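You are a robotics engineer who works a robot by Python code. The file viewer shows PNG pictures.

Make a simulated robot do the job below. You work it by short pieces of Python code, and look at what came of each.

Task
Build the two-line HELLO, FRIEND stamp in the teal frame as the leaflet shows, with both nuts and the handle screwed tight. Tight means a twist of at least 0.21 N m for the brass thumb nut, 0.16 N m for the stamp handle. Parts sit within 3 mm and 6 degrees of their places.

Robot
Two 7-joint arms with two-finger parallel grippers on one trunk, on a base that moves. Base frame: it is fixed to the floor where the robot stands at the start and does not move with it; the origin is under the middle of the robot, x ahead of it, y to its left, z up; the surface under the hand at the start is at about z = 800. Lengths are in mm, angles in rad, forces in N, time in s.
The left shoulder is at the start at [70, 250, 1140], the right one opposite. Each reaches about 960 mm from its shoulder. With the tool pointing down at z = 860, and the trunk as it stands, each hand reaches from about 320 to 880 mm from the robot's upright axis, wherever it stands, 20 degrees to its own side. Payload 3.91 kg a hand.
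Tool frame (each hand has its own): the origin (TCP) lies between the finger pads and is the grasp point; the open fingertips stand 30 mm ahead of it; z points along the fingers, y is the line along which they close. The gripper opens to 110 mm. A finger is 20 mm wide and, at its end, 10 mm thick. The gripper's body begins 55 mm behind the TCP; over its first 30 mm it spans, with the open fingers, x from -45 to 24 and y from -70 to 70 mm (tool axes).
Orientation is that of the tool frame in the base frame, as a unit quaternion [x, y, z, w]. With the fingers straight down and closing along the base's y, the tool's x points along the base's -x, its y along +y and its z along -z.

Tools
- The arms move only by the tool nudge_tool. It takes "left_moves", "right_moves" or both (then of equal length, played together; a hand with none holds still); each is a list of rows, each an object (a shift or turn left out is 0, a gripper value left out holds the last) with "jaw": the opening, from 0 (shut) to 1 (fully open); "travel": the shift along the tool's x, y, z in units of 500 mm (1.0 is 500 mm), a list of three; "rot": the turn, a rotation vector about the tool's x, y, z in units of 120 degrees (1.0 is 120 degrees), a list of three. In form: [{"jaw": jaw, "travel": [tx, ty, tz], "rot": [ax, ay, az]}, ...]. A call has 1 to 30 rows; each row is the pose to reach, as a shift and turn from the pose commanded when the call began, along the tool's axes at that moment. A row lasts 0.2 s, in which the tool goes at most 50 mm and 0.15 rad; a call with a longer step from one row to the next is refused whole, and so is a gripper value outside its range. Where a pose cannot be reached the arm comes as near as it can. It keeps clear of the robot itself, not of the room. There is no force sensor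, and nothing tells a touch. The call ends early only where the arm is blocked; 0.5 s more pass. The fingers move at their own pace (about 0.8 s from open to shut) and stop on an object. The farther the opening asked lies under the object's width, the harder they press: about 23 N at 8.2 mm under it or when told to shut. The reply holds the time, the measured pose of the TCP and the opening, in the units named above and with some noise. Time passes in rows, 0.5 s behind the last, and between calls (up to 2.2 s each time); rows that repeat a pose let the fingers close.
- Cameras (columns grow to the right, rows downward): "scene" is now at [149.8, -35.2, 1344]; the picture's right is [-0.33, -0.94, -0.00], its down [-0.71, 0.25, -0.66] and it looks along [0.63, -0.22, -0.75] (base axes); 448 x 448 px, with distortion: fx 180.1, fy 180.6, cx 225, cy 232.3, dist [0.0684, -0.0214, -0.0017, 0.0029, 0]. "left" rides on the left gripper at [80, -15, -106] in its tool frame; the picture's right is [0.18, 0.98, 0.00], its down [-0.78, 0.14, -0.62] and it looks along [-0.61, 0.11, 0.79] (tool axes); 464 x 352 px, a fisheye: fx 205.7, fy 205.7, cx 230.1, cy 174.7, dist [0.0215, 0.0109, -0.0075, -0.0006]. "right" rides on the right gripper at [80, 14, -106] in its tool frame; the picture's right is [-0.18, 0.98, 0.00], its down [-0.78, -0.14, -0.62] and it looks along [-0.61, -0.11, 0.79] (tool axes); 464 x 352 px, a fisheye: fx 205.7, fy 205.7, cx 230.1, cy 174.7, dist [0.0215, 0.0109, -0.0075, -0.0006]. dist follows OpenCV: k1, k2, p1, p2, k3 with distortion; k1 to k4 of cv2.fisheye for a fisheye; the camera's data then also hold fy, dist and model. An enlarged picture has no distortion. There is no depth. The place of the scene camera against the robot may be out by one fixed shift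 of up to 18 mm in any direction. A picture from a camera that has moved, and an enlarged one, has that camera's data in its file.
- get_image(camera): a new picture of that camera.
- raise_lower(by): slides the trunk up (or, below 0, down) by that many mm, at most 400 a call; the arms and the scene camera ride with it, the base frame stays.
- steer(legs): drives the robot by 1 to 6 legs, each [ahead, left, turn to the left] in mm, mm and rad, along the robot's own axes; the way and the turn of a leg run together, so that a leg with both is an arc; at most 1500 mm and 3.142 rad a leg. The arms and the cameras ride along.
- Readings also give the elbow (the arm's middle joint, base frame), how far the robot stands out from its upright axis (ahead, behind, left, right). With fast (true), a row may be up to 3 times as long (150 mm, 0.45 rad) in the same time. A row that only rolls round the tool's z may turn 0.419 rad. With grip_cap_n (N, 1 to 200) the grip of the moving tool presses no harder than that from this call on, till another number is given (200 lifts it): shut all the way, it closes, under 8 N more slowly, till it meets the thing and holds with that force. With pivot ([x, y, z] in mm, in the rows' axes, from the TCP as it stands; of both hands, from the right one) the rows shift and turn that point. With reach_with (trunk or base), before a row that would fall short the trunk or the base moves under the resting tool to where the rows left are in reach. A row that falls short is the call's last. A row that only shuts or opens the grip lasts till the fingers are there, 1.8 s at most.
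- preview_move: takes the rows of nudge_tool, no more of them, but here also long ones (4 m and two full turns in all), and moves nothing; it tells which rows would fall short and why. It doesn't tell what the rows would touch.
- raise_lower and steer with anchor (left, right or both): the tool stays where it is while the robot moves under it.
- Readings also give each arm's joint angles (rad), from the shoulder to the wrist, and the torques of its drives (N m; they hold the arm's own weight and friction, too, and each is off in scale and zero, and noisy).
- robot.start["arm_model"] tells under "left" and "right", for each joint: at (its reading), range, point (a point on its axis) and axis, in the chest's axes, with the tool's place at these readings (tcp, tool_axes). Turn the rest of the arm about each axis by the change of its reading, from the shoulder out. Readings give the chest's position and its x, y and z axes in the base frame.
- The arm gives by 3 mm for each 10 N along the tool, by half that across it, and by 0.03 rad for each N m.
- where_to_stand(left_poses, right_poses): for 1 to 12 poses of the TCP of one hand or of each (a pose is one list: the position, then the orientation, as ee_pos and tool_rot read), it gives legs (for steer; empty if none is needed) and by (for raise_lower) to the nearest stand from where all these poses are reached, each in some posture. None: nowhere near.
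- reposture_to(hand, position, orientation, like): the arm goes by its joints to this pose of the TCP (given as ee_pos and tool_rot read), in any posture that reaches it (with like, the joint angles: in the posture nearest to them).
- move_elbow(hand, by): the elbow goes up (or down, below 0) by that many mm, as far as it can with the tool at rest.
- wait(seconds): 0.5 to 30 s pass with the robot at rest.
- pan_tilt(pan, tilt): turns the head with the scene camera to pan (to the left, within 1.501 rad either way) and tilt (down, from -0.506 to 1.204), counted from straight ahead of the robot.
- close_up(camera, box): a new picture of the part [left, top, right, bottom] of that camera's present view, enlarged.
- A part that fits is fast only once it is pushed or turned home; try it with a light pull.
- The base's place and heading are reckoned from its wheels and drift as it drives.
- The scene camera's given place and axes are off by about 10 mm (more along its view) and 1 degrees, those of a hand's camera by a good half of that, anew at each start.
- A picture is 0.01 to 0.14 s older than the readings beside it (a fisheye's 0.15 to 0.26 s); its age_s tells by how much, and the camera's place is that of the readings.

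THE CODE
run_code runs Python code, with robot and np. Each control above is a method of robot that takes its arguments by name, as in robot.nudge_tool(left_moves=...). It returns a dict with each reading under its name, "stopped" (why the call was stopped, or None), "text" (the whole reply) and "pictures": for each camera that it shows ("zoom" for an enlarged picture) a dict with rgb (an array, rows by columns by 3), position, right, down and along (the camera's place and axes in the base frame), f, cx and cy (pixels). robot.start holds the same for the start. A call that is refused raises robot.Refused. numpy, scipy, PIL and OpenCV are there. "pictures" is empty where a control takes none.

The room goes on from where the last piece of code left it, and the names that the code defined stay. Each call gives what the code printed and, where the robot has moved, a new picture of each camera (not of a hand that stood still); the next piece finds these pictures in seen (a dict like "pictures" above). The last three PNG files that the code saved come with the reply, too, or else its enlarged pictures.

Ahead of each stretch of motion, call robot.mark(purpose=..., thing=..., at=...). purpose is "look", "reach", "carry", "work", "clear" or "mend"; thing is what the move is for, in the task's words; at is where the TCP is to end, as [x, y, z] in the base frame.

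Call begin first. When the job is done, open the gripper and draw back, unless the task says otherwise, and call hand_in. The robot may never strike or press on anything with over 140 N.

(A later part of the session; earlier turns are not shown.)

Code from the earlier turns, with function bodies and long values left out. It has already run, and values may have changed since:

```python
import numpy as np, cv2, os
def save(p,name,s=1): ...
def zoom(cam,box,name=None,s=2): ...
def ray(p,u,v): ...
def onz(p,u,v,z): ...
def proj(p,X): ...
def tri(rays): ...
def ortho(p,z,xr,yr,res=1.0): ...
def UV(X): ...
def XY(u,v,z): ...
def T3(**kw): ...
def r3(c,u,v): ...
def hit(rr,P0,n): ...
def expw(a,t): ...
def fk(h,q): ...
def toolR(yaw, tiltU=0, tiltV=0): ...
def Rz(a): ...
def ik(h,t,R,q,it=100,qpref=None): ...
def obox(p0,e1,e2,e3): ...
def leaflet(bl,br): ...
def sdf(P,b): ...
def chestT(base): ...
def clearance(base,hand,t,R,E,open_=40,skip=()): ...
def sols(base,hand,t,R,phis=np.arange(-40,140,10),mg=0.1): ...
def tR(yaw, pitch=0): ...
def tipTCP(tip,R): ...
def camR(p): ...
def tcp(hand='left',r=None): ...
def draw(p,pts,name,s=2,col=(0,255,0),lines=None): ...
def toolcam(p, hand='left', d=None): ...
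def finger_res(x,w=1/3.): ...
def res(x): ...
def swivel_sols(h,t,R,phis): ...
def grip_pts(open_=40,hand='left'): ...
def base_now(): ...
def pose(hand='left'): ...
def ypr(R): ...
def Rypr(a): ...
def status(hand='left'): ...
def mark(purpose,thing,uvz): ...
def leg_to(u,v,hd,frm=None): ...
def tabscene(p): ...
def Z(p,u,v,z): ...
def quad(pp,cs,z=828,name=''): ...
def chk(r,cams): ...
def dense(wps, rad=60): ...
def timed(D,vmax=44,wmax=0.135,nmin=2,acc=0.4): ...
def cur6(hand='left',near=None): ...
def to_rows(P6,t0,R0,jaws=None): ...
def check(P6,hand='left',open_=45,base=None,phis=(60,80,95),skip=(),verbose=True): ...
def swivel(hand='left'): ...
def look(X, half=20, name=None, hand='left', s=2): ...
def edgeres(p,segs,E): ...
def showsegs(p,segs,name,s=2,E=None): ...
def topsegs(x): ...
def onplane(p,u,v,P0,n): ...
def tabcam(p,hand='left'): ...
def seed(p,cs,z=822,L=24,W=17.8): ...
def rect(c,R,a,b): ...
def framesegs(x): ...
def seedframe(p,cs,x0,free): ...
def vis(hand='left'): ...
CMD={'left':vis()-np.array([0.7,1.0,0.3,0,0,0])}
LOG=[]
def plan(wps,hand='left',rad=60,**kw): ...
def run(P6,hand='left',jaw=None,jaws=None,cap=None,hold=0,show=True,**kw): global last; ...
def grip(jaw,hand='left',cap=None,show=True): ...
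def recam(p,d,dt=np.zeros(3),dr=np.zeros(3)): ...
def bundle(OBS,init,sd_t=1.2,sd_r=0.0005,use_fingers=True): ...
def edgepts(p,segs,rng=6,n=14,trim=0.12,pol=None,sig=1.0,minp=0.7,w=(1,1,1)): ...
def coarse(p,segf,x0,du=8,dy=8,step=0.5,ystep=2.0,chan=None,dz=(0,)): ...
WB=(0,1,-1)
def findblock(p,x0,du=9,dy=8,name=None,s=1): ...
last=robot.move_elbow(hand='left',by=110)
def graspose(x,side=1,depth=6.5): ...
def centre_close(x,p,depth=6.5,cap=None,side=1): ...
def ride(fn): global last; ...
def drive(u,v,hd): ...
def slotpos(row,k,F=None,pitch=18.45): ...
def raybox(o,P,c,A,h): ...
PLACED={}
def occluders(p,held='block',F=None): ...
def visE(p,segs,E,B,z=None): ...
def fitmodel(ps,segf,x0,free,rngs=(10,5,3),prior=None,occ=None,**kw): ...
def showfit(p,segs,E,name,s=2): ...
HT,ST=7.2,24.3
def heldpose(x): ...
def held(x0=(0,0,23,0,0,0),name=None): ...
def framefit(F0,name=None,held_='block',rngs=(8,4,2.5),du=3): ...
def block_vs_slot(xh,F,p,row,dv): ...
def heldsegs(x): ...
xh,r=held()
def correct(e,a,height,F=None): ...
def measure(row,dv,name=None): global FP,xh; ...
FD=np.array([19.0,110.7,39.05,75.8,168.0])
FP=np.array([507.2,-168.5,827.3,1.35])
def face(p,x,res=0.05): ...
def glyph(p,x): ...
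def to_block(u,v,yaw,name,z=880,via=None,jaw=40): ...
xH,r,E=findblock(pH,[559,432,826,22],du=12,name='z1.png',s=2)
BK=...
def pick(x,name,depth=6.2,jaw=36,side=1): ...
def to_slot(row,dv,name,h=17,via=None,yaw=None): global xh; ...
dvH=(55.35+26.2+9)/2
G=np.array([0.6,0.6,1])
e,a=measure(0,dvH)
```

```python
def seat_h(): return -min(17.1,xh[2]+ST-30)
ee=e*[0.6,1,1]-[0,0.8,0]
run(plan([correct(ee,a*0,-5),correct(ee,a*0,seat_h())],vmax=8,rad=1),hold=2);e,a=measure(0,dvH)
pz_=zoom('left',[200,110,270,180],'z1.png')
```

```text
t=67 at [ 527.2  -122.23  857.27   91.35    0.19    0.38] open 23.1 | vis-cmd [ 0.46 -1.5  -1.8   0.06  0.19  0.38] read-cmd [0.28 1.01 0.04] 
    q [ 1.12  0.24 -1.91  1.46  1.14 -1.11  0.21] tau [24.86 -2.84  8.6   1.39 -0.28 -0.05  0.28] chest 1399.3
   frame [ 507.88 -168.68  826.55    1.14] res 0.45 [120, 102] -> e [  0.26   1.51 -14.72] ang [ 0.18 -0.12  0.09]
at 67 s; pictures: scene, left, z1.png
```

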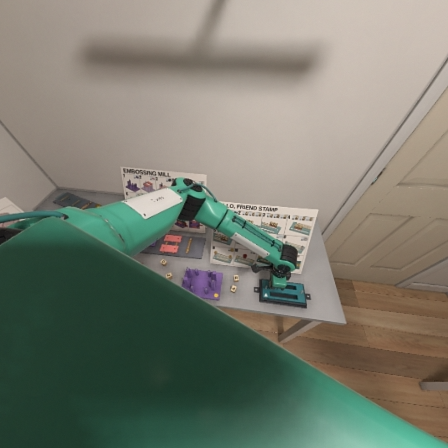

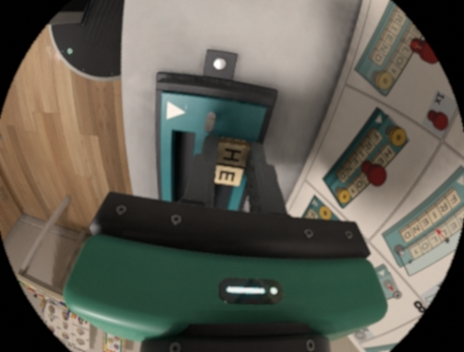

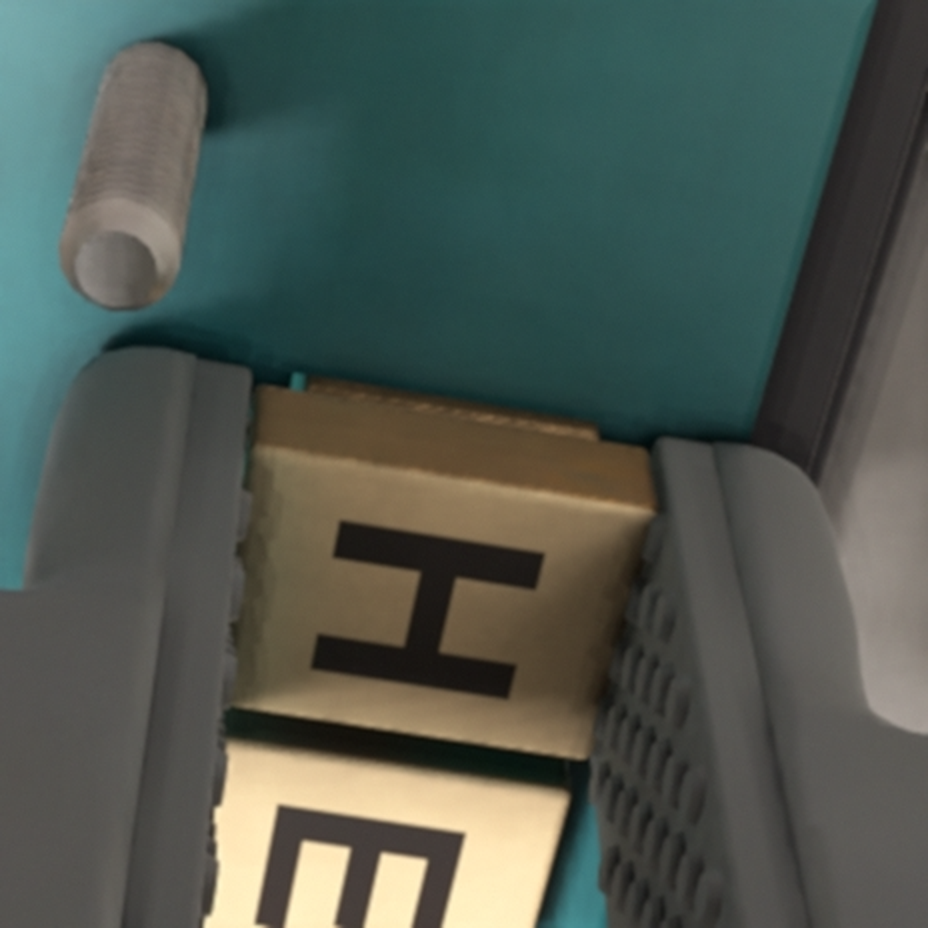

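```python
def release(name,row,k,dv,jaw=30,dz=0):
    mark('clear','letter block '+name,CMD['left'][:3]+[0,0,45]);PLACED[(row,k)]=dv
    c=CMD['left'].copy();c[2]+=dz
    run([c],jaw=jaw,show=False)
def locate(name,du=7):
    p=look(BK[name][:3],26);x=coarse(p,topsegs,[*BK[name][:2],826,BK[name][3],24,18],du,6)
    x,r,E=fitmodel(p,topsegs,x,(0,1,3),rngs=(5,),pol=[1]*4,w=WB)
    x,r,E=fitmodel(p,topsegs,x,(0,1,2,3),rngs=(4,3),pol=[1]*4,w=WB,prior=lambda x:np.array([(x[2]-826.3)*3]))
    showsegs(p,topsegs(x),'z1.png',1);print(name,x,'res %.2f'%r);BK[name]=x[:4];return x
def pick(x,name,want=(1.6,0,23.3),jaw=36,side=1,mk=True):
    g=graspose(x,side,30-want[2]);g[:3]-=Rypr(g[3:])@np.array([want[0],want[1],0])
    if mk: mark('reach','letter block '+name,g[:3])
    d=g-vis();d[4:]=0;c=CMD['left']+d
    run(plan([c+[0,0,12,0,0,0],c],vmax=18,rad=8),jaw=jaw,hold=2,show=False)
    p=look(x[:3],26);y,r,E=findblock(p,x,du=4,dy=2);it=p['Rtool'].T@(y[:3]-p['ttool'])
    q=toolcam(p['raw']);ya=ypr(p['Rtool'])[0];dyaw=(y[3]+90-ya+90)%180-90
    h,r2,E=fitmodel(q,heldsegs,[*it,0,0,-dyaw],range(6),rngs=(4,3,2.5),prior=lambda x:np.array([x[3]/.3,x[4]/0.3,(x[5]+dyaw)/0.3]),n=14);showfit(q,heldsegs(h),E[0],'z1.png',1)
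    print('   before closing: top-face fit',it,'side fit',h,'res %.2f %.2f'%(r,r2),'dyaw %.2f'%dyaw)
    assert abs(h[0]-want[0])<4 and abs(h[1])<4.5 and abs(h[2]-want[2])<4.5 and r2<0.7
    c=CMD['left'].copy();c[:3]+=0.75*p['Rtool']@(h[:3]-np.array(want));c[3]+=dyaw*0.75
    run([c,c],jaws=[None,0],show=False);print('   opening',last['left_opening'])
    assert 21.5<last['left_opening']<24.5
release('H',0,0,46.3,dz=-0.7)
to_block(*BK['L2'][:2],BK['L2'][3]+90,'L');x=locate('L2')
for k in ('O','F'):
    pp=look(BK[k][:3],26,'z_%s.png'%k,s=1)
```

```text
arm clear {60: (152, 'hello'), 80: (152, 'hello'), 95: (152, 'hello')} hand clear (36, 'purple') 
  qmin [-0.71  0.2  -2.02  1.47  0.92 -1.22 -2.04] qmax [ 1.36  1.38  0.03  2.27  1.25 -1.05  0.24]
t=72 at [490.65 434.92 877.52  21.57   0.39   0.1 ] open 40.2 | vis-cmd [-1.97  0.78 -2.48 -0.14  0.39  0.1 ] read-cmd [-1.96  1.31 -1.4 ] 
    q [ 1.16  1.52 -2.21  1.96  0.97 -0.66 -1.66] tau [ 7.31  5.04  5.82  2.36 -0.2   0.08  0.53] chest 1393.0
L2 [492.36 433.32 824.   -68.34  24.    18.  ] res 0.20
at 72 s; pictures: scene, left, z1.png, z_O.png, z_F.png
```

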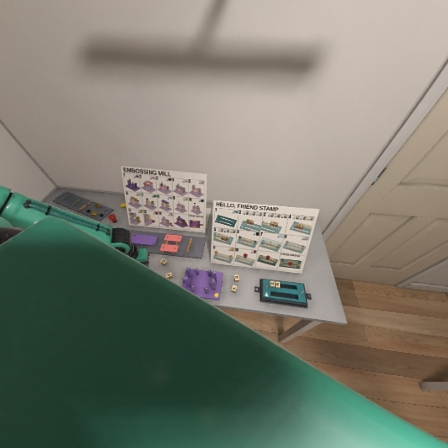

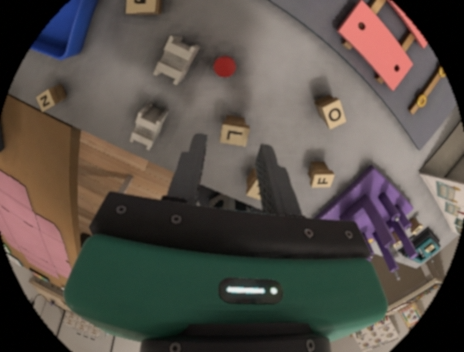

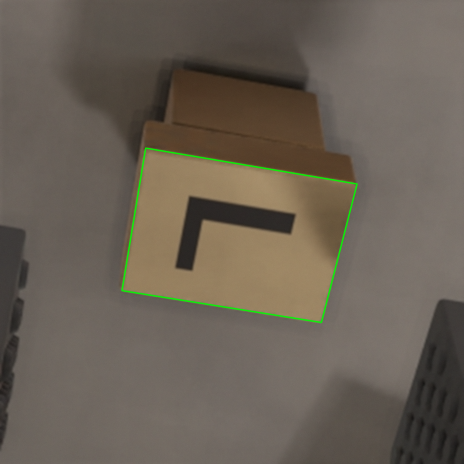

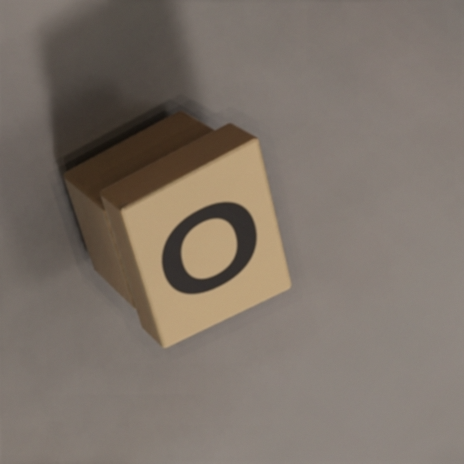

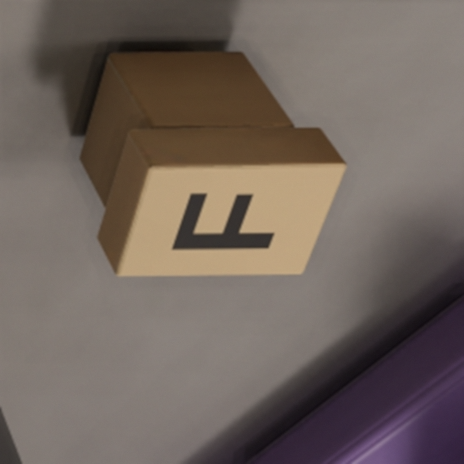

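```python
for k in ('O','F'): locate(k)
pick(x,'L')
dv=5.0
e,a=to_slot(0,dv,'L',h=15)
run(plan([correct(e*[0.8,0.8,1],a,6),correct(e*[0.8,0.8,1],a,3)],vmax=10,rad=2),hold=2);e,a=measure(0,dv)
```

```text
O [560.64 369.64 823.72  63.51  24.    18.  ] res 0.12
F [499.91 322.66 824.24 123.05  24.    18.  ] res 0.13
   before closing: top-face fit [ 1.24 -3.48 22.95] side fit [ 1.81 -3.6  22.01  0.57 -0.15  0.17] res 0.13 0.14 dyaw 0.02
   opening 23.3
  arm clear {60: (159, 'hello'), 80: (159, 'hello'), 95: (159, 'hello')} hand clear (54, 'purple') 
  qmin [-0.8   0.11 -2.    1.39  0.91 -1.25 -2.05] qmax [ 1.4   1.42  0.15  2.3   1.32 -1.07  0.22]
t=79 at [ 525.64 -166.7   888.86   90.8     0.15    0.22] open 23.1 | vis-cmd [-1.66 -3.4   0.31 -0.34  0.15  0.22] read-cmd [-0.94 -2.37  0.85] 
    q [ 1.04  0.18 -1.71  1.41  1.07 -1.28  0.14] tau [24.32 -4.51  9.41  3.66 -0.05  0.32  0.35] chest 1396.1
   held [ 2.16 -0.37 21.57  0.35 -2.11  0.03] res 0.17
   frame [ 509.11 -166.05  827.69    1.27] res 0.25 [132, 107] -> e [-2.65 -3.83 15.31] ang [-0.48 -0.2  -1.89]
t=80 at [ 530.59 -159.89  875.73   91.33    0.14    0.24] open 23.1 | vis-cmd [ 1.23  0.29 -0.51 -0.29  0.14  0.24] read-cmd [0.08 0.73 1.66] 
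    q [ 1.03  0.18 -1.71  1.39  1.07 -1.26  0.13] tau [22.65 -4.3   7.97  2.85 -0.03 -0.04  0.32] chest 1396.2
   frame [ 509.05 -166.62  826.77    1.33] res 0.34 [159, 107] -> e [2.49 3.42 3.1 ] ang [-0.02 -0.21 -1.87]
at 80 s; pictures: scene, left, z1.png, z2.png, z3.png
```

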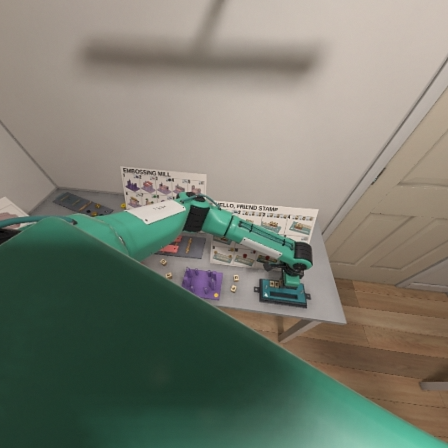

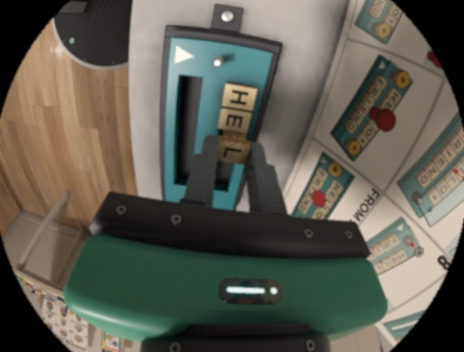

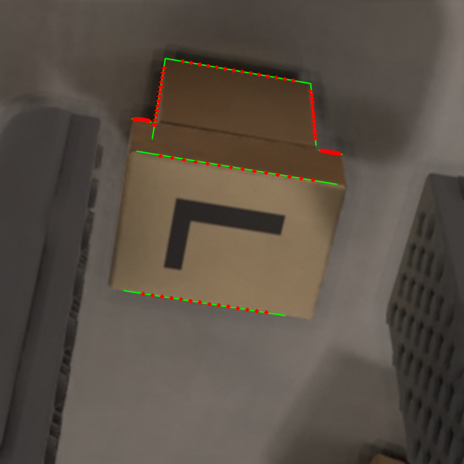

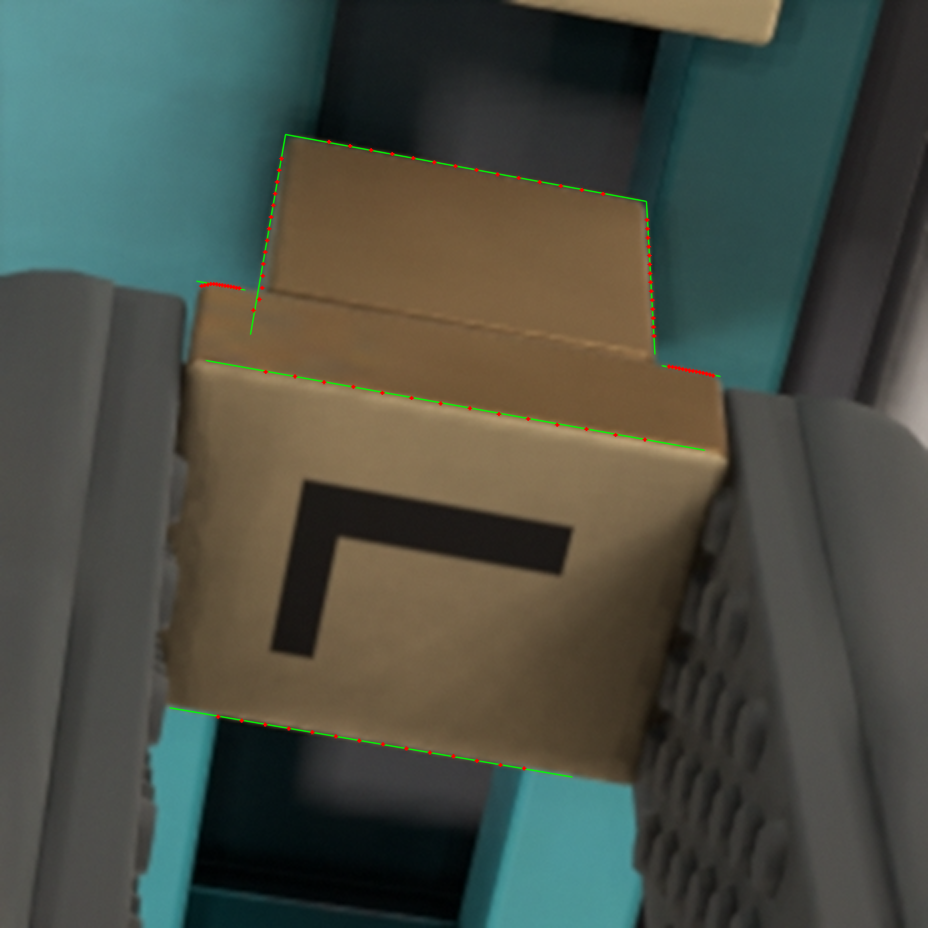

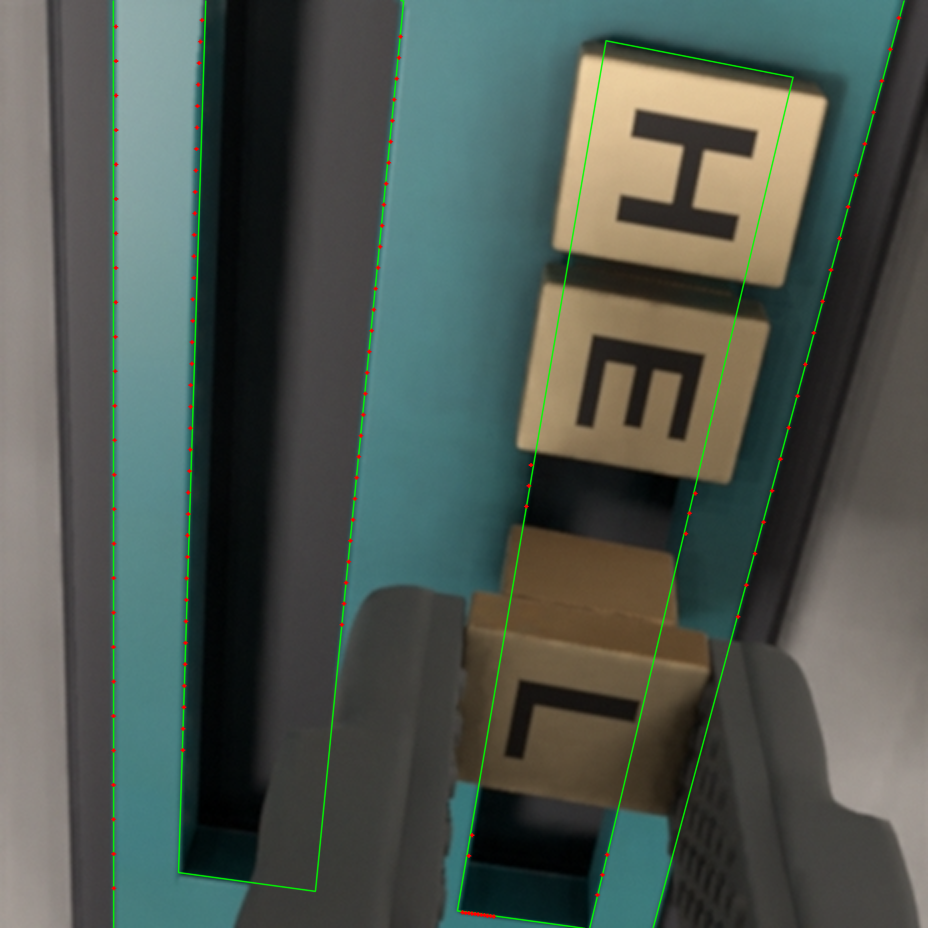

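```python
for i in range(2):
    last=robot.wait(seconds=0.5);print(last['clock'],(vis()-CMD['left']),(cur6()-CMD['left'])[:3],last['chest position'],last['chest axes'][2]);e,a=measure(0,dv)
for l in LOG[-14:]: print('%.1f'%l[0],l[1][:4],(l[2]-l[1]),(l[3]-l[1])[:3],l[5])
```

```text
80.7 [ 1.18  0.3  -0.43 -0.3   0.13  0.27] [0.08 0.73 1.66] [78.5, -0.7, 1396.2] [0.0002, -0.0034, 1.0]
   frame [ 508.95 -166.57  826.89    1.32] res 0.29 [159, 106] -> e [2.51 3.4  3.06] ang [-0.01 -0.22 -1.84]
81.2 [ 1.18  0.31 -0.43 -0.3   0.12  0.27] [0.08 0.73 1.66] [78.5, -0.7, 1396.2] [0.0002, -0.0034, 1.0]
   frame [ 508.94 -166.59  826.87    1.32] res 0.28 [159, 106] -> e [2.52 3.42 3.07] ang [-0.01 -0.22 -1.84]
55.4 [559. 432. 880. 112.] [ 0.67 -1.29 -1.8  -0.17 -0.32  0.04] [ 0.36 -2.76 -3.27] 1397.5
56.6 [556.77 425.96 852.16 110.88] [ 0.71 -0.3  -0.66 -0.27  0.05  0.32] [ 0.91 -0.8  -1.29] 1397.5
57.3 [556.54 425.2  850.57 110.69] [ 0.16 -0.51 -1.47  0.09 -0.07  0.09] [ 0.34 -1.55 -2.17] 1397.5
62.1 [ 525.65 -122.78  891.3    91.35] [-1.51  1.88 -0.1  -0.05  0.25  0.26] [-0.27  0.71 -0.7 ] 1399.3
63.2 [ 527.74 -122.5   884.45   91.3 ] [-0.79  1.21 -0.75  0.01  0.25  0.26] [ 0.86 -0.93 -1.68] 1399.3
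64.5 [ 525.86 -123.26  876.18   91.29] [-2.04  0.47  0.22  0.02  0.25  0.26] [ 0.39 -0.54 -0.55] 1399.3
65.6 [ 526.6  -122.7   872.43   91.29] [-0.92 -1.05 -0.53  0.01  0.15  0.21] [-1.28 -2.88 -1.53] 1399.3
66.9 [ 526.74 -120.73  859.06   91.29] [0.28 1.01 0.04 0.07 0.05 0.41] [ 0.46 -1.5  -1.8 ] 1399.3
67.5 [ 526.74 -120.73  858.36   91.29] [-0.43 -0.04  0.04  0.01  0.    0.  ] [ 0.16 -0.66 -1.18] 1399.4
72.0 [492.62 434.15 880.    21.71] [-1.96  1.31 -1.4  -0.02  0.34 -0.05] [-1.97  0.78 -2.48] 1393.0
73.3 [492.84 431.96 849.78  21.8 ] [-0.64 -0.85 -1.08 -0.12  0.21 -0.14] [-0.01 -1.16 -0.68] 1393.0
74.0 [492.   434.52 850.75  21.81] [ 1.44  0.91 -0.25 -0.13  0.21 -0.14] [ 0.58 -0.97 -2.58] 1393.0
79.1 [ 527.3  -163.3   888.55   91.14] [-0.94 -2.37  0.85 -0.45  0.31  0.15] [-1.66 -3.4   0.31] 1396.1
80.2 [ 529.35 -160.18  876.24   91.63] [ 0.08  0.73  1.66 -0.27  0.15  0.21] [ 1.23  0.29 -0.51] 1396.2
at 81 s; pictures: scene, 308_zoom.png, 312_zoom.png, 313_zoom.png
```

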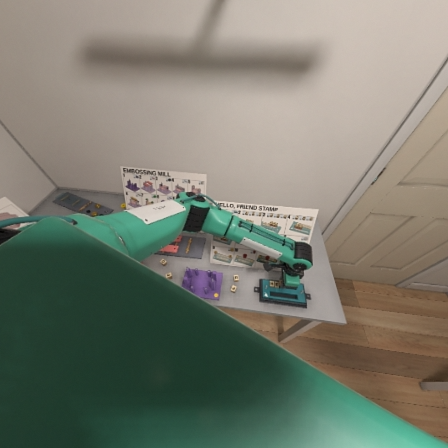

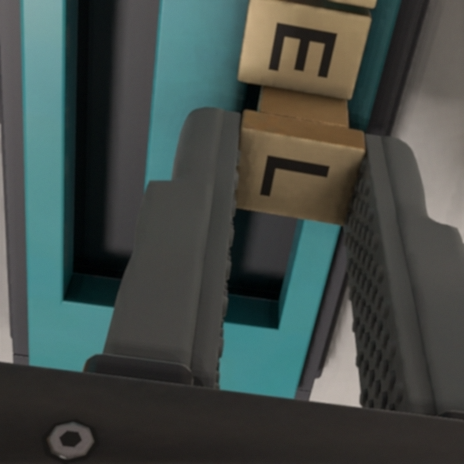

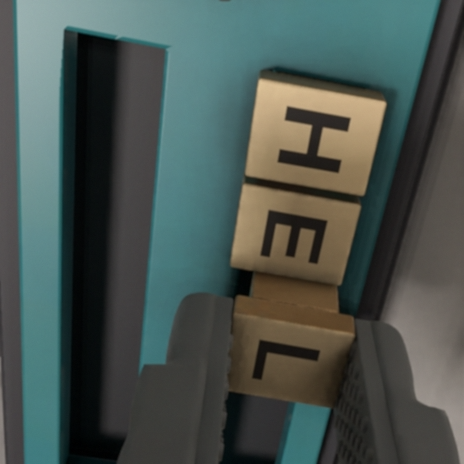

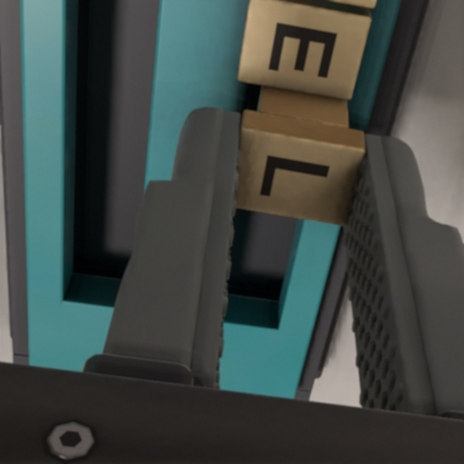

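```python
def foot(): c,R=heldpose(xh);return c+R@np.array([0,0,ST])
def correct(e,a,height,F=None,pivot=None):
    F=FP if F is None else F;c=CMD['left'].copy();c[:3]-=Rz(np.radians(F[3]))@(e-np.array([0,0,height]))
    f=foot() if pivot is None else np.array(pivot,float);R0=Rypr(c[3:]);c[3:]-=a;c[:3]+=(R0-Rypr(c[3:]))@f;return c
ee=e*[0.9,0.4,1]
run(plan([correct(ee,a,2),correct(ee,a,-2.5)],vmax=4,rad=0.5),hold=2);e,a=measure(0,dv)
pz_=zoom('left',[208,112,262,166],'z1.png')
```

```text
t=82 at [ 528.4  -161.76  869.28   91.46    0.02    1.95] open 23.1 | vis-cmd [-0.19 -0.38 -1.39 -0.17 -0.2   0.11] read-cmd [-0.72 -0.14 -0.97] 
    q [ 1.02  0.17 -1.72  1.36  1.1  -1.24  0.11] tau [24.55 -5.12  8.95  3.57  0.06  0.05  0.33] chest 1396.6
   frame [ 508.28 -167.14  827.55    1.21] res 0.29 [148, 106] -> e [-0.35  2.22 -4.11] ang [ 0.22 -0.32 -0.16]
at 83 s; pictures: scene, left, z1.png
```

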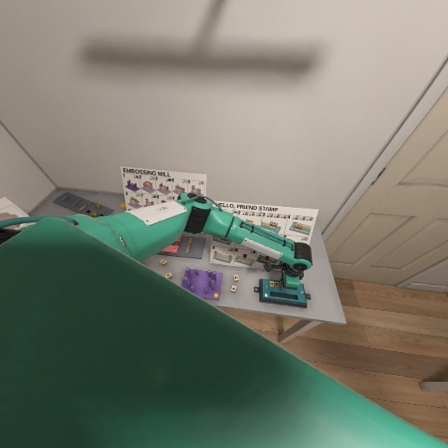

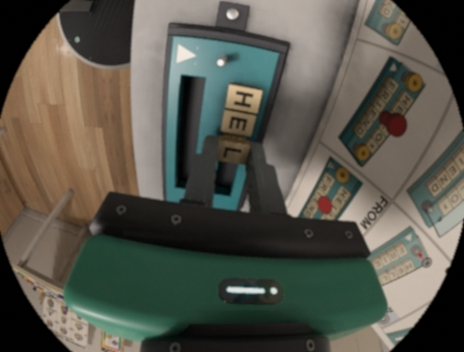

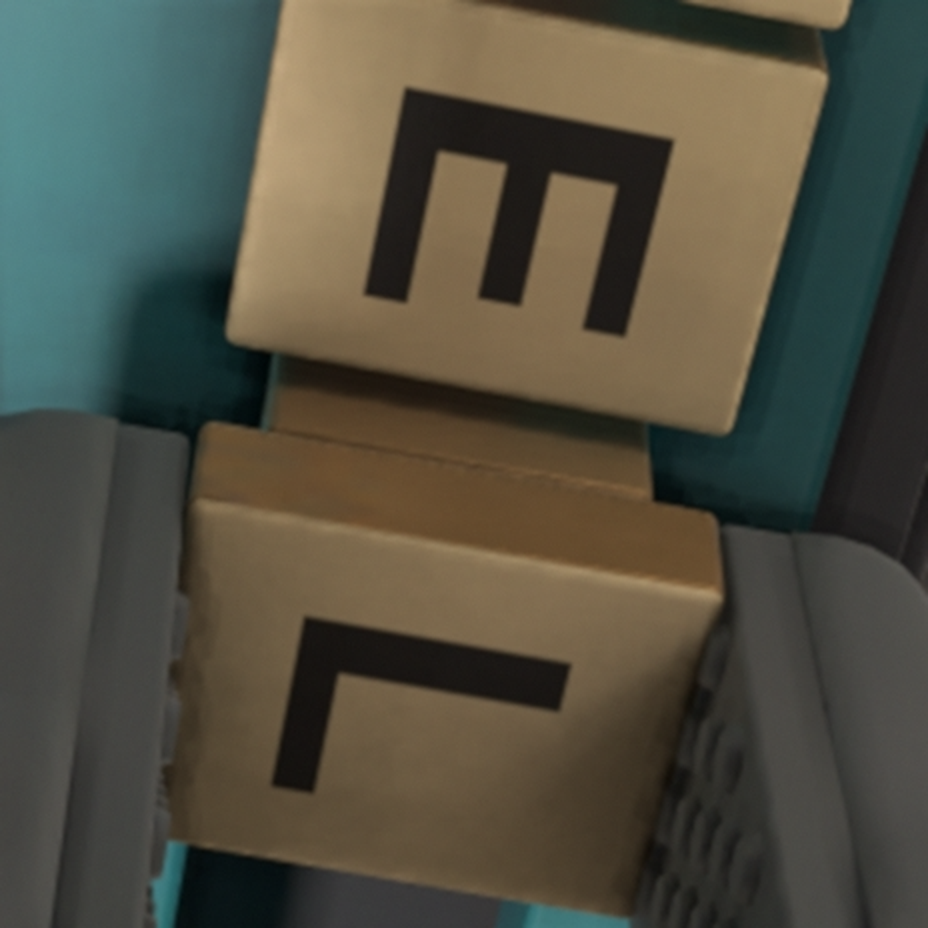

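```python
def seat(e,dv_from,dv_to,row):
    h=seat_h();e1=e*[0.5,1,1];e2=e1-[0,dv_to-dv_from,0];z=np.zeros(3)
    run(plan([correct(e1,z,h+2.5),correct(e2,z,h+0.8),correct(e2,z,h-0.3)],vmax=8,rad=1.5),hold=2,show=False)
    return measure(row,dv_to)
e,a=seat(e,dv,9.8,0);pz_=zoom('left',[195,85,275,165],'z2.png',1)
assert e[2]<seat_h()+1.8
release('L',0,2,9.8+e[1]);PLACED[(0,1)]=27.9
def to_block(u,v,yaw,name,z=878,via=None,jaw=40):
    mark('reach','letter block '+name,(u,v,850))
    c=CMD['left'];wps=[[c[0],c[1],c[2]+45,c[3],0,0]]
    if via is None: via=[[c[0]*.6+u*.4,30,1000,c[3]*.7+yaw*.3],[u*.8+c[0]*.2,300,1000,c[3]*.2+yaw*.8]]
    P=plan(wps+via+[[u,v,z+22,yaw]],rad=[25]+[90]*len(via));P=np.vstack([P,[[u,v,z+k,yaw,0,0] for k in (12,4,0)]]);check(P,open_=jaw)
    run(P,jaws=[None]*3+[jaw]*(len(P)-1),hold=2)
to_block(*BK['L1'][:2],BK['L1'][3]+90,'L',via=[[500,30,1010,150],[465,300,1010,240]]);x=locate('L1')
```

```text
frame [ 509.03 -166.93  827.5     1.28] res 0.34 [124, 72] -> e [  0.32  -1.07 -15.62] ang [ 0.15 -0.36 -0.11]
  arm clear {60: (140, 'purple'), 80: (140, 'purple'), 95: (140, 'purple')} hand clear (44, 'purple') 
  qmin [-0.72  0.12 -2.01  1.35  0.78 -1.25  0.19] qmax [ 1.39  1.4  -0.05  2.36  1.32 -1.04  2.64]
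t=93 at [451.26 377.21 874.97 277.33   0.02  -0.16] open 39.7 | vis-cmd [-0.72 -0.46 -3.03 -0.2   0.02 -0.16] read-cmd [0.47 0.29 0.4 ] 
    q [ 0.34  1.46 -1.39  2.09  0.76 -0.8   3.01] tau [ 7.32 14.79  5.24  3.85 -0.07 -0.05  0.37] chest 1395.6
L1 [454.19 377.82 825.04 187.23  24.    18.  ] res 0.27
at 93 s; pictures: scene, left, z2.png, z1.png
```

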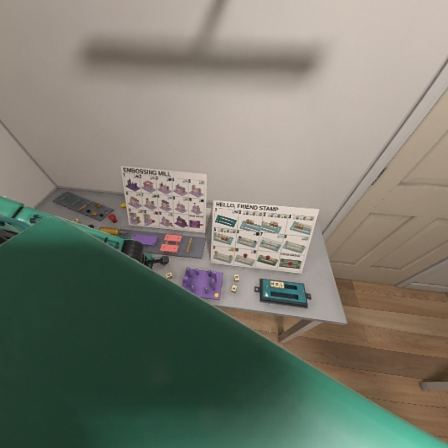

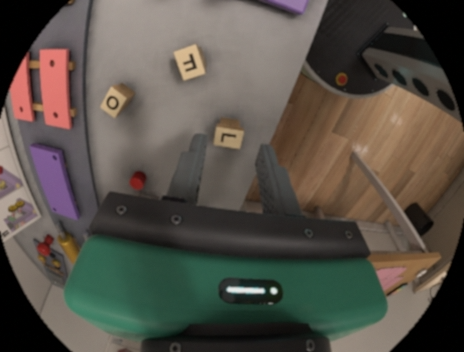

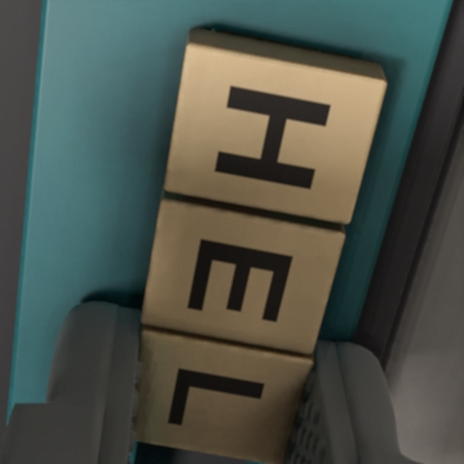

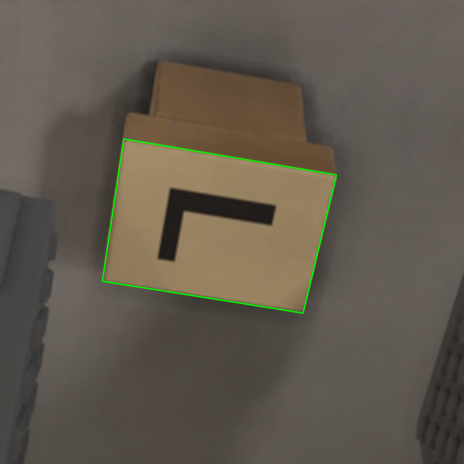

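```python
MEAN=np.array([0,-0.8,-1.7])
def pick(x,name,want=(1.4,0,23.8),jaw=36,side=1,mk=True):
    g=graspose(x,side,30-want[2]);g[:3]-=Rypr(g[3:])@np.array([want[0],want[1],0])
    if mk: mark('reach','letter block '+name,g[:3])
    c=g.copy();c[:3]-=0.6*(vis()-CMD['left'])[:3]+0.4*MEAN
    run(plan([c+[0,0,12,0,0,0],c],vmax=14,rad=8),jaw=jaw,hold=2,show=False)
    p=look(x[:3],26);y,r,E=findblock(p,x,du=4,dy=2);it=p['Rtool'].T@(y[:3]-p['ttool'])
    q=toolcam(p['raw']);ya=ypr(p['Rtool'])[0];dyaw=(y[3]+90-ya+90)%180-90
    h,r2,E=fitmodel(q,heldsegs,[*it,0,0,-dyaw],range(6),rngs=(4,3,2.5),prior=lambda x:np.array([x[3]/.3,x[4]/0.3,(x[5]+dyaw)/0.3]),n=14);showfit(q,heldsegs(h),E[0],'z1.png',1)
    print('   before closing: top-face fit',it,'side fit',h,'res %.2f %.2f'%(r,r2),'dyaw %.2f'%dyaw)
    assert abs(h[0]-want[0])<4 and abs(h[1])<4.5 and abs(h[2]-want[2])<4.5 and r2<0.7
    c=CMD['left'].copy();c[:3]+=0.8*p['Rtool']@(h[:3]-np.array(want));c[3]+=dyaw*0.75
    run([c,c],jaws=[None,0],show=False);print('   opening',last['left_opening'])
    assert 21.5<last['left_opening']<24.5
FC=np.array([508.15,-166.55,828.3]);FCLOG=[]
def cmd_for(row,dv,h,f=None):
    f=foot() if f is None else f;c=np.r_[np.zeros(3),90+FP[3],-xh[3]*0,-xh[4]*0]
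    c[:3]=FC+Rz(np.radians(FP[3]))@np.array([FD[2]/2*(1-2*row),dv,h])-Rypr(c[3:])@f;return c
def fc_now(e,row,dv):
    c=CMD['left'];return c[:3]+Rypr(c[3:])@foot()-Rz(np.radians(FP[3]))@(e+np.array([FD[2]/2*(1-2*row),dv,0]))
print('FC from last seat',fc_now(np.array([0.32,-1.07,-15.62]),0,9.8) if False else '')
def to_slot(row,dv,name,h=13,via=None):
    global xh
    s=cmd_for(row,dv,h,np.array([1.8,-0.3,47.]))
    mark('carry','letter block '+name,s[:3]+[0,0,-h-17])
    c=CMD['left'];wps=[[c[0],c[1],c[2]+60,c[3]]];yaw=s[3]
    if via is None: via=[[c[0]*.8+s[0]*.2,300,1015,c[3]*.8+yaw*.2],[c[0]*.3+s[0]*.7,30,1015,c[3]*.3+yaw*.7]]
    P=plan(wps+via+[s+[0,0,50,0,0,0],s+[0,0,26,0,0,0]],rad=[35]+[90]*len(via)+[24]);P=np.vstack([P,[s+[0,0,k,0,0,0] for k in (16,8,3,0)]]);check(P,open_=24)
    run(P,hold=2);xh,r=held(name='z2.png');print('   held',xh,'res %.2f'%r)
    e,a=measure(row,dv,'z3.png');print('   FC now',fc_now(e,row,dv));return e,a
def step(e,a,row,dv,hs,w=0.6,vmax=6,name=None):
    # correct toward the slot (blend of this measure and the remembered place) and go down through heights hs
    global FC
    f=fc_now(e,row,dv);FC=FC+w*(f-FC);ee=e+Rz(-np.radians(FP[3]))@(f-FC)
    run(plan([correct(ee,a*[1,0.7,0.7],h) for h in hs],vmax=vmax,rad=1),hold=2,show=False)
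    e,a=measure(row,dv,name);print('   FC now',fc_now(e,row,dv));return e,a
pick(x,'L')
dv=-12.5
e,a=to_slot(0,dv,'L',via=[[465,300,1015,240],[500,30,1015,150]])
e,a=step(e,a,0,dv,[9,2.5],w=0.35,vmax=8)
```

```text
FC from last seat 
   before closing: top-face fit [ 0.28  1.6  23.76] side fit [ 1.12  1.07 22.38  0.25 -0.05 -0.03] res 0.43 0.20 dyaw 0.24
   opening 22.9
  arm clear {60: (134, 'purple'), 80: (134, 'purple'), 95: (134, 'purple')} hand clear (50, 'purple') 
  qmin [-0.73  0.07 -2.01  1.33  0.77 -1.26  0.19] qmax [ 1.4   1.41 -0.01  2.37  1.36 -1.07  2.62]
t=103 at [ 529.64 -180.7   885.43   91.41   -0.07    0.29] open 22.9 | vis-cmd [ 1.35 -0.29 -2.87  0.14 -0.07  0.29] read-cmd [-0.82  0.38 -1.9 ] 
    q [ 0.97  0.14 -1.59  1.35  1.   -1.35  0.09] tau [24.78 -4.79  8.38  3.24 -0.07  0.12  0.48] chest 1399.2
   held [ 1.92 -0.21 22.68  0.26  1.03 -0.07] res 0.25
   frame [ 508.64 -166.67  828.14    1.35] res 0.23 [141, 99] -> e [ 0.25  0.06 10.32] ang [ 0.12 -0.33  1.32]
   FC now [ 507.53 -166.42  831.  ]
   frame [ 508.89 -167.91  826.66    1.29] res 0.26 [137, 92] -> e [0.04 0.51 2.36] ang [-0.33 -0.03  0.33]
   FC now [ 507.92 -166.99  829.39]
at 104 s; pictures: scene, left, z1.png, z2.png, z3.png
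```

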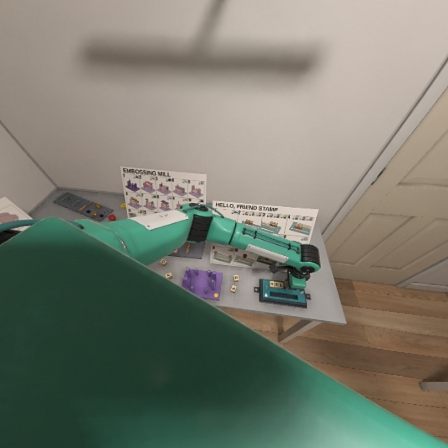

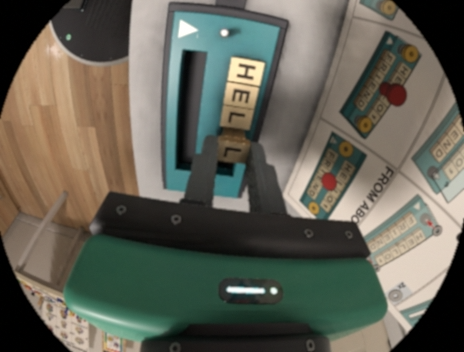

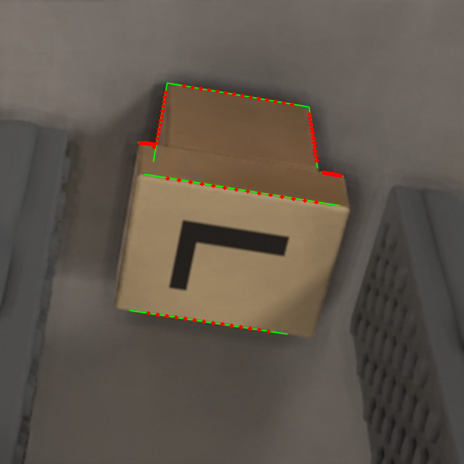

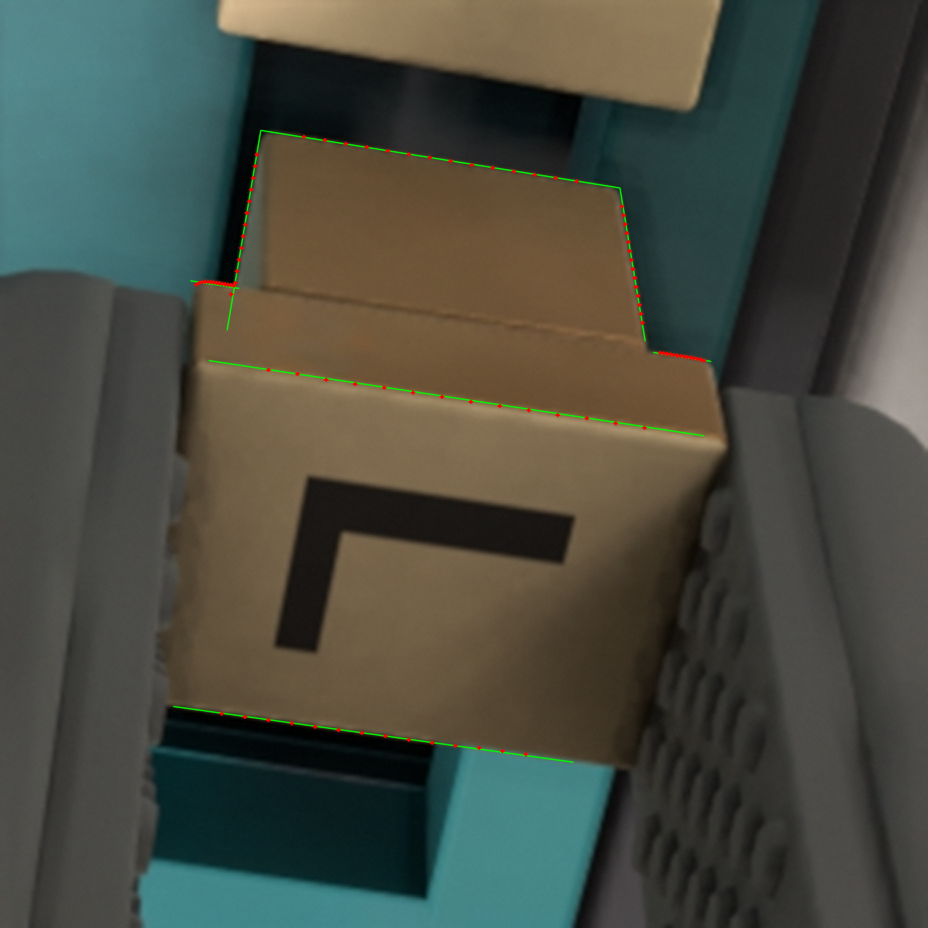

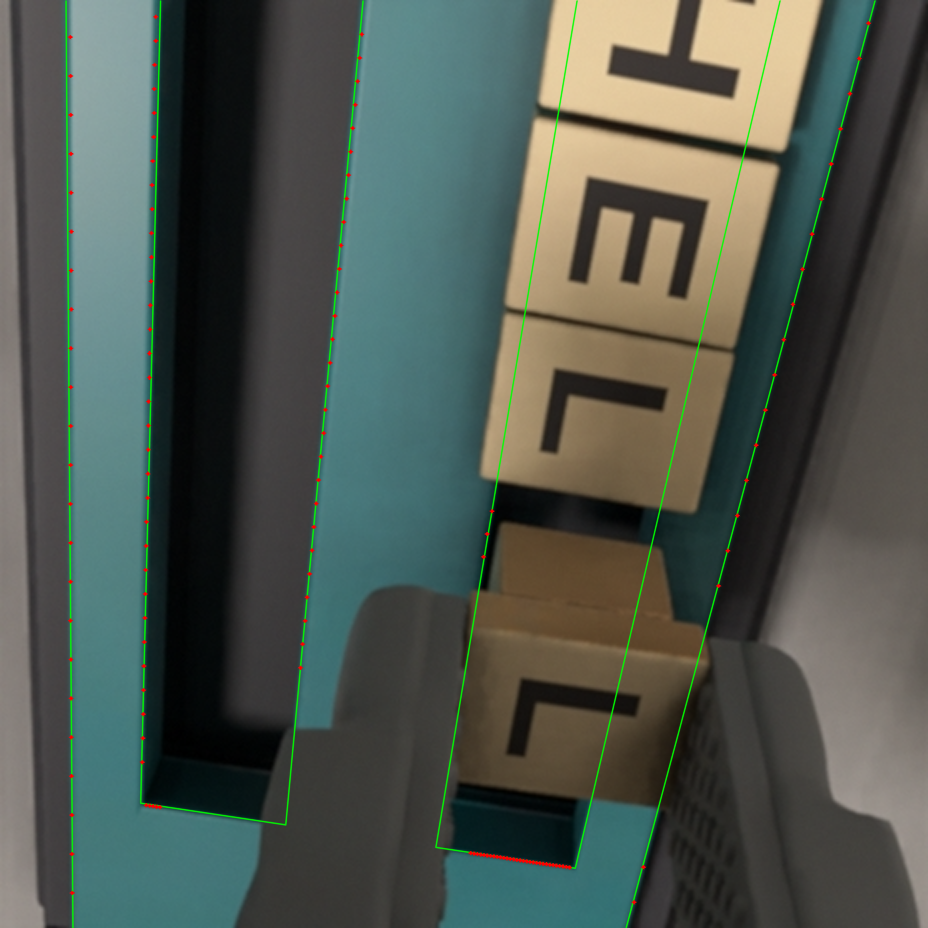

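```python
def enter(e,a,row,dv):
    for i in range(3):
        e,a=step(e,a,row,dv,[1.2,-3] if e[2]>1.2 else [-3],w=0.65,vmax=4)
        if e[2]<-1.8: return e,a
        print('   not in yet')
    raise RuntimeError('does not enter')
def finish(e,a,row,k,dv,dv_to,name):
    e,a=enter(e,a,row,dv)
    e,a=seat(e,dv,dv_to,row);zoom('left',[195,85,275,165],'z2.png',1)
    assert e[2]<seat_h()+2.0
    release(name,row,k,dv_to+e[1])
finish(e,a,0,3,dv,-8.4,'L')
to_block(*BK['O'][:2],BK['O'][3]+90,'O',via=[[520,30,1005,105],[545,290,1005,140]]);x=locate('O')
```

```text
frame [ 506.84 -167.61  826.64    1.19] res 0.30 [108, 93] -> e [ 0.34  0.66 -2.69] ang [ 0.18 -0.08  0.37]
   FC now [ 507.62 -167.45  829.03]
   frame [ 508.49 -167.79  828.18    1.48] res 0.24 [78, 88] -> e [ -0.34  -2.01 -17.08] ang [-0.06 -0.07  0.24]
  arm clear {60: (135, 'purple'), 80: (135, 'purple'), 95: (135, 'purple')} hand clear (29, 'purple') 
  qmin [-0.06  0.07 -2.02  1.31  0.99 -1.22  0.21] qmax [ 1.37  1.36 -0.59  2.18  1.32 -1.05  0.58]
t=113 at [562.03 370.79 875.6  153.3    0.05  -0.09] open 39.8 | vis-cmd [ 1.39  1.16 -2.4  -0.2   0.05 -0.09] read-cmd [-0.24  0.24 -1.7 ] 
    q [ 0.73  1.36 -1.58  1.87  1.06 -0.85  0.6 ] tau [11.03 10.79  7.29  2.46 -0.25  0.07  0.46] chest 1395.7
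O [561.31 373.27 827.29  63.41  24.    18.  ] res 0.27
at 113 s; pictures: scene, left, z2.png, z1.png
```

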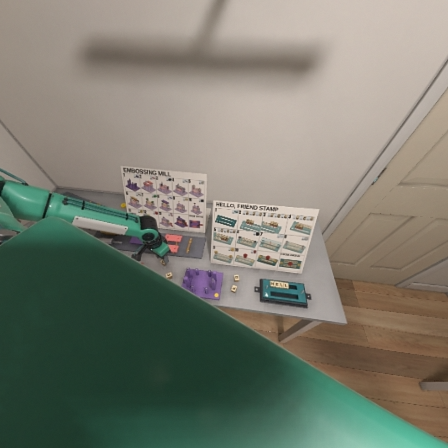

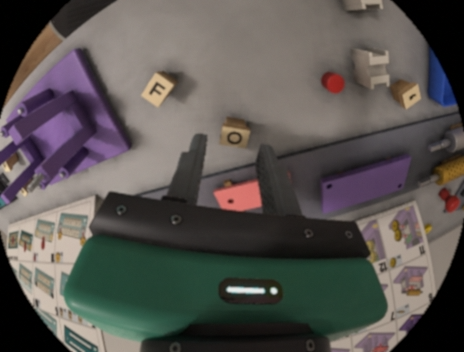

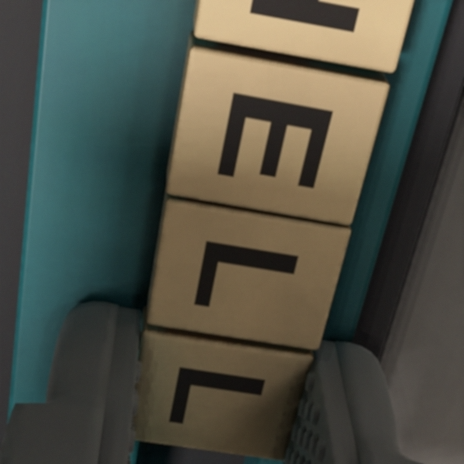

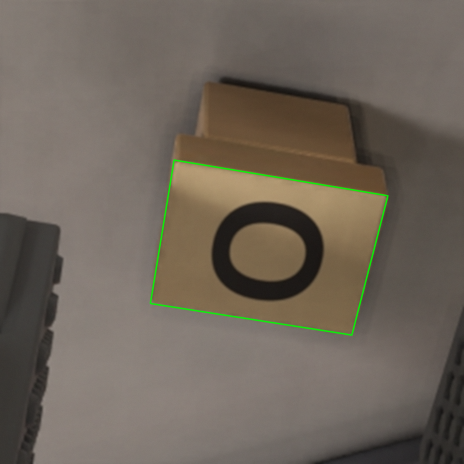

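```python
def seat(e,dv_from,dv_to,row):
    h=seat_h();e1=e*[0.5,1,1];e2=e1-[0,dv_to-dv_from,0];z=np.zeros(3)
    run(plan([correct(e1,z,h+7),correct(e2,z,h+5),correct(e2,z,h+0.3)],vmax=6,rad=1.5),hold=2,show=False)
    return measure(row,dv_to)
pick(x,'O')
dv=-31.5
e,a=to_slot(0,dv,'O',via=[[545,290,1015,140],[520,30,1015,105]])
e,a=step(e,a,0,dv,[9,2.5],w=0.35,vmax=8,name='z3.png')
```

```text
before closing: top-face fit [ 2.6  -0.43 24.62] side fit [ 2.76 -0.49 24.37  0.2  -0.12 -0.1 ] res 0.28 0.21 dyaw 0.04
   opening 22.9
  arm clear {60: (130, 'purple'), 80: (130, 'purple'), 95: (130, 'purple')} hand clear (33, 'purple') 
  qmin [-0.08  0.02 -2.    1.27  0.99 -1.23  0.18] qmax [ 1.4   1.38 -0.57  2.2   1.38 -1.06  0.58]
t=120 at [ 529.28 -200.1   887.21   91.38   -0.02   -0.17] open 22.9 | vis-cmd [ 0.68 -0.5  -2.12 -0.1  -0.02 -0.17] read-cmd [-0.4  -0.08 -0.64] 
    q [ 0.98  0.1  -1.59  1.3   1.   -1.35  0.08] tau [23.85 -5.02  8.15  3.59 -0.18  0.03  0.39] chest 1398.0
   held [ 1.56 -0.21 23.56  0.11 -0.    0.  ] res 0.16
   frame [ 509.06 -167.83  827.76    1.28] res 0.30 [109, 66] -> e [-0.1   0.41 11.59] ang [ 0.1  -0.13 -0.17]
   FC now [ 508.24 -167.35  829.89]
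   frame [ 508.83 -168.5   827.5     1.38] res 0.22 [98, 65] -> e [0.11 0.26 2.09] ang [ 0.02 -0.07  0.41]
   FC now [ 507.87 -167.31  829.94]
at 121 s; pictures: scene, left, z1.png, z2.png, z3.png
```

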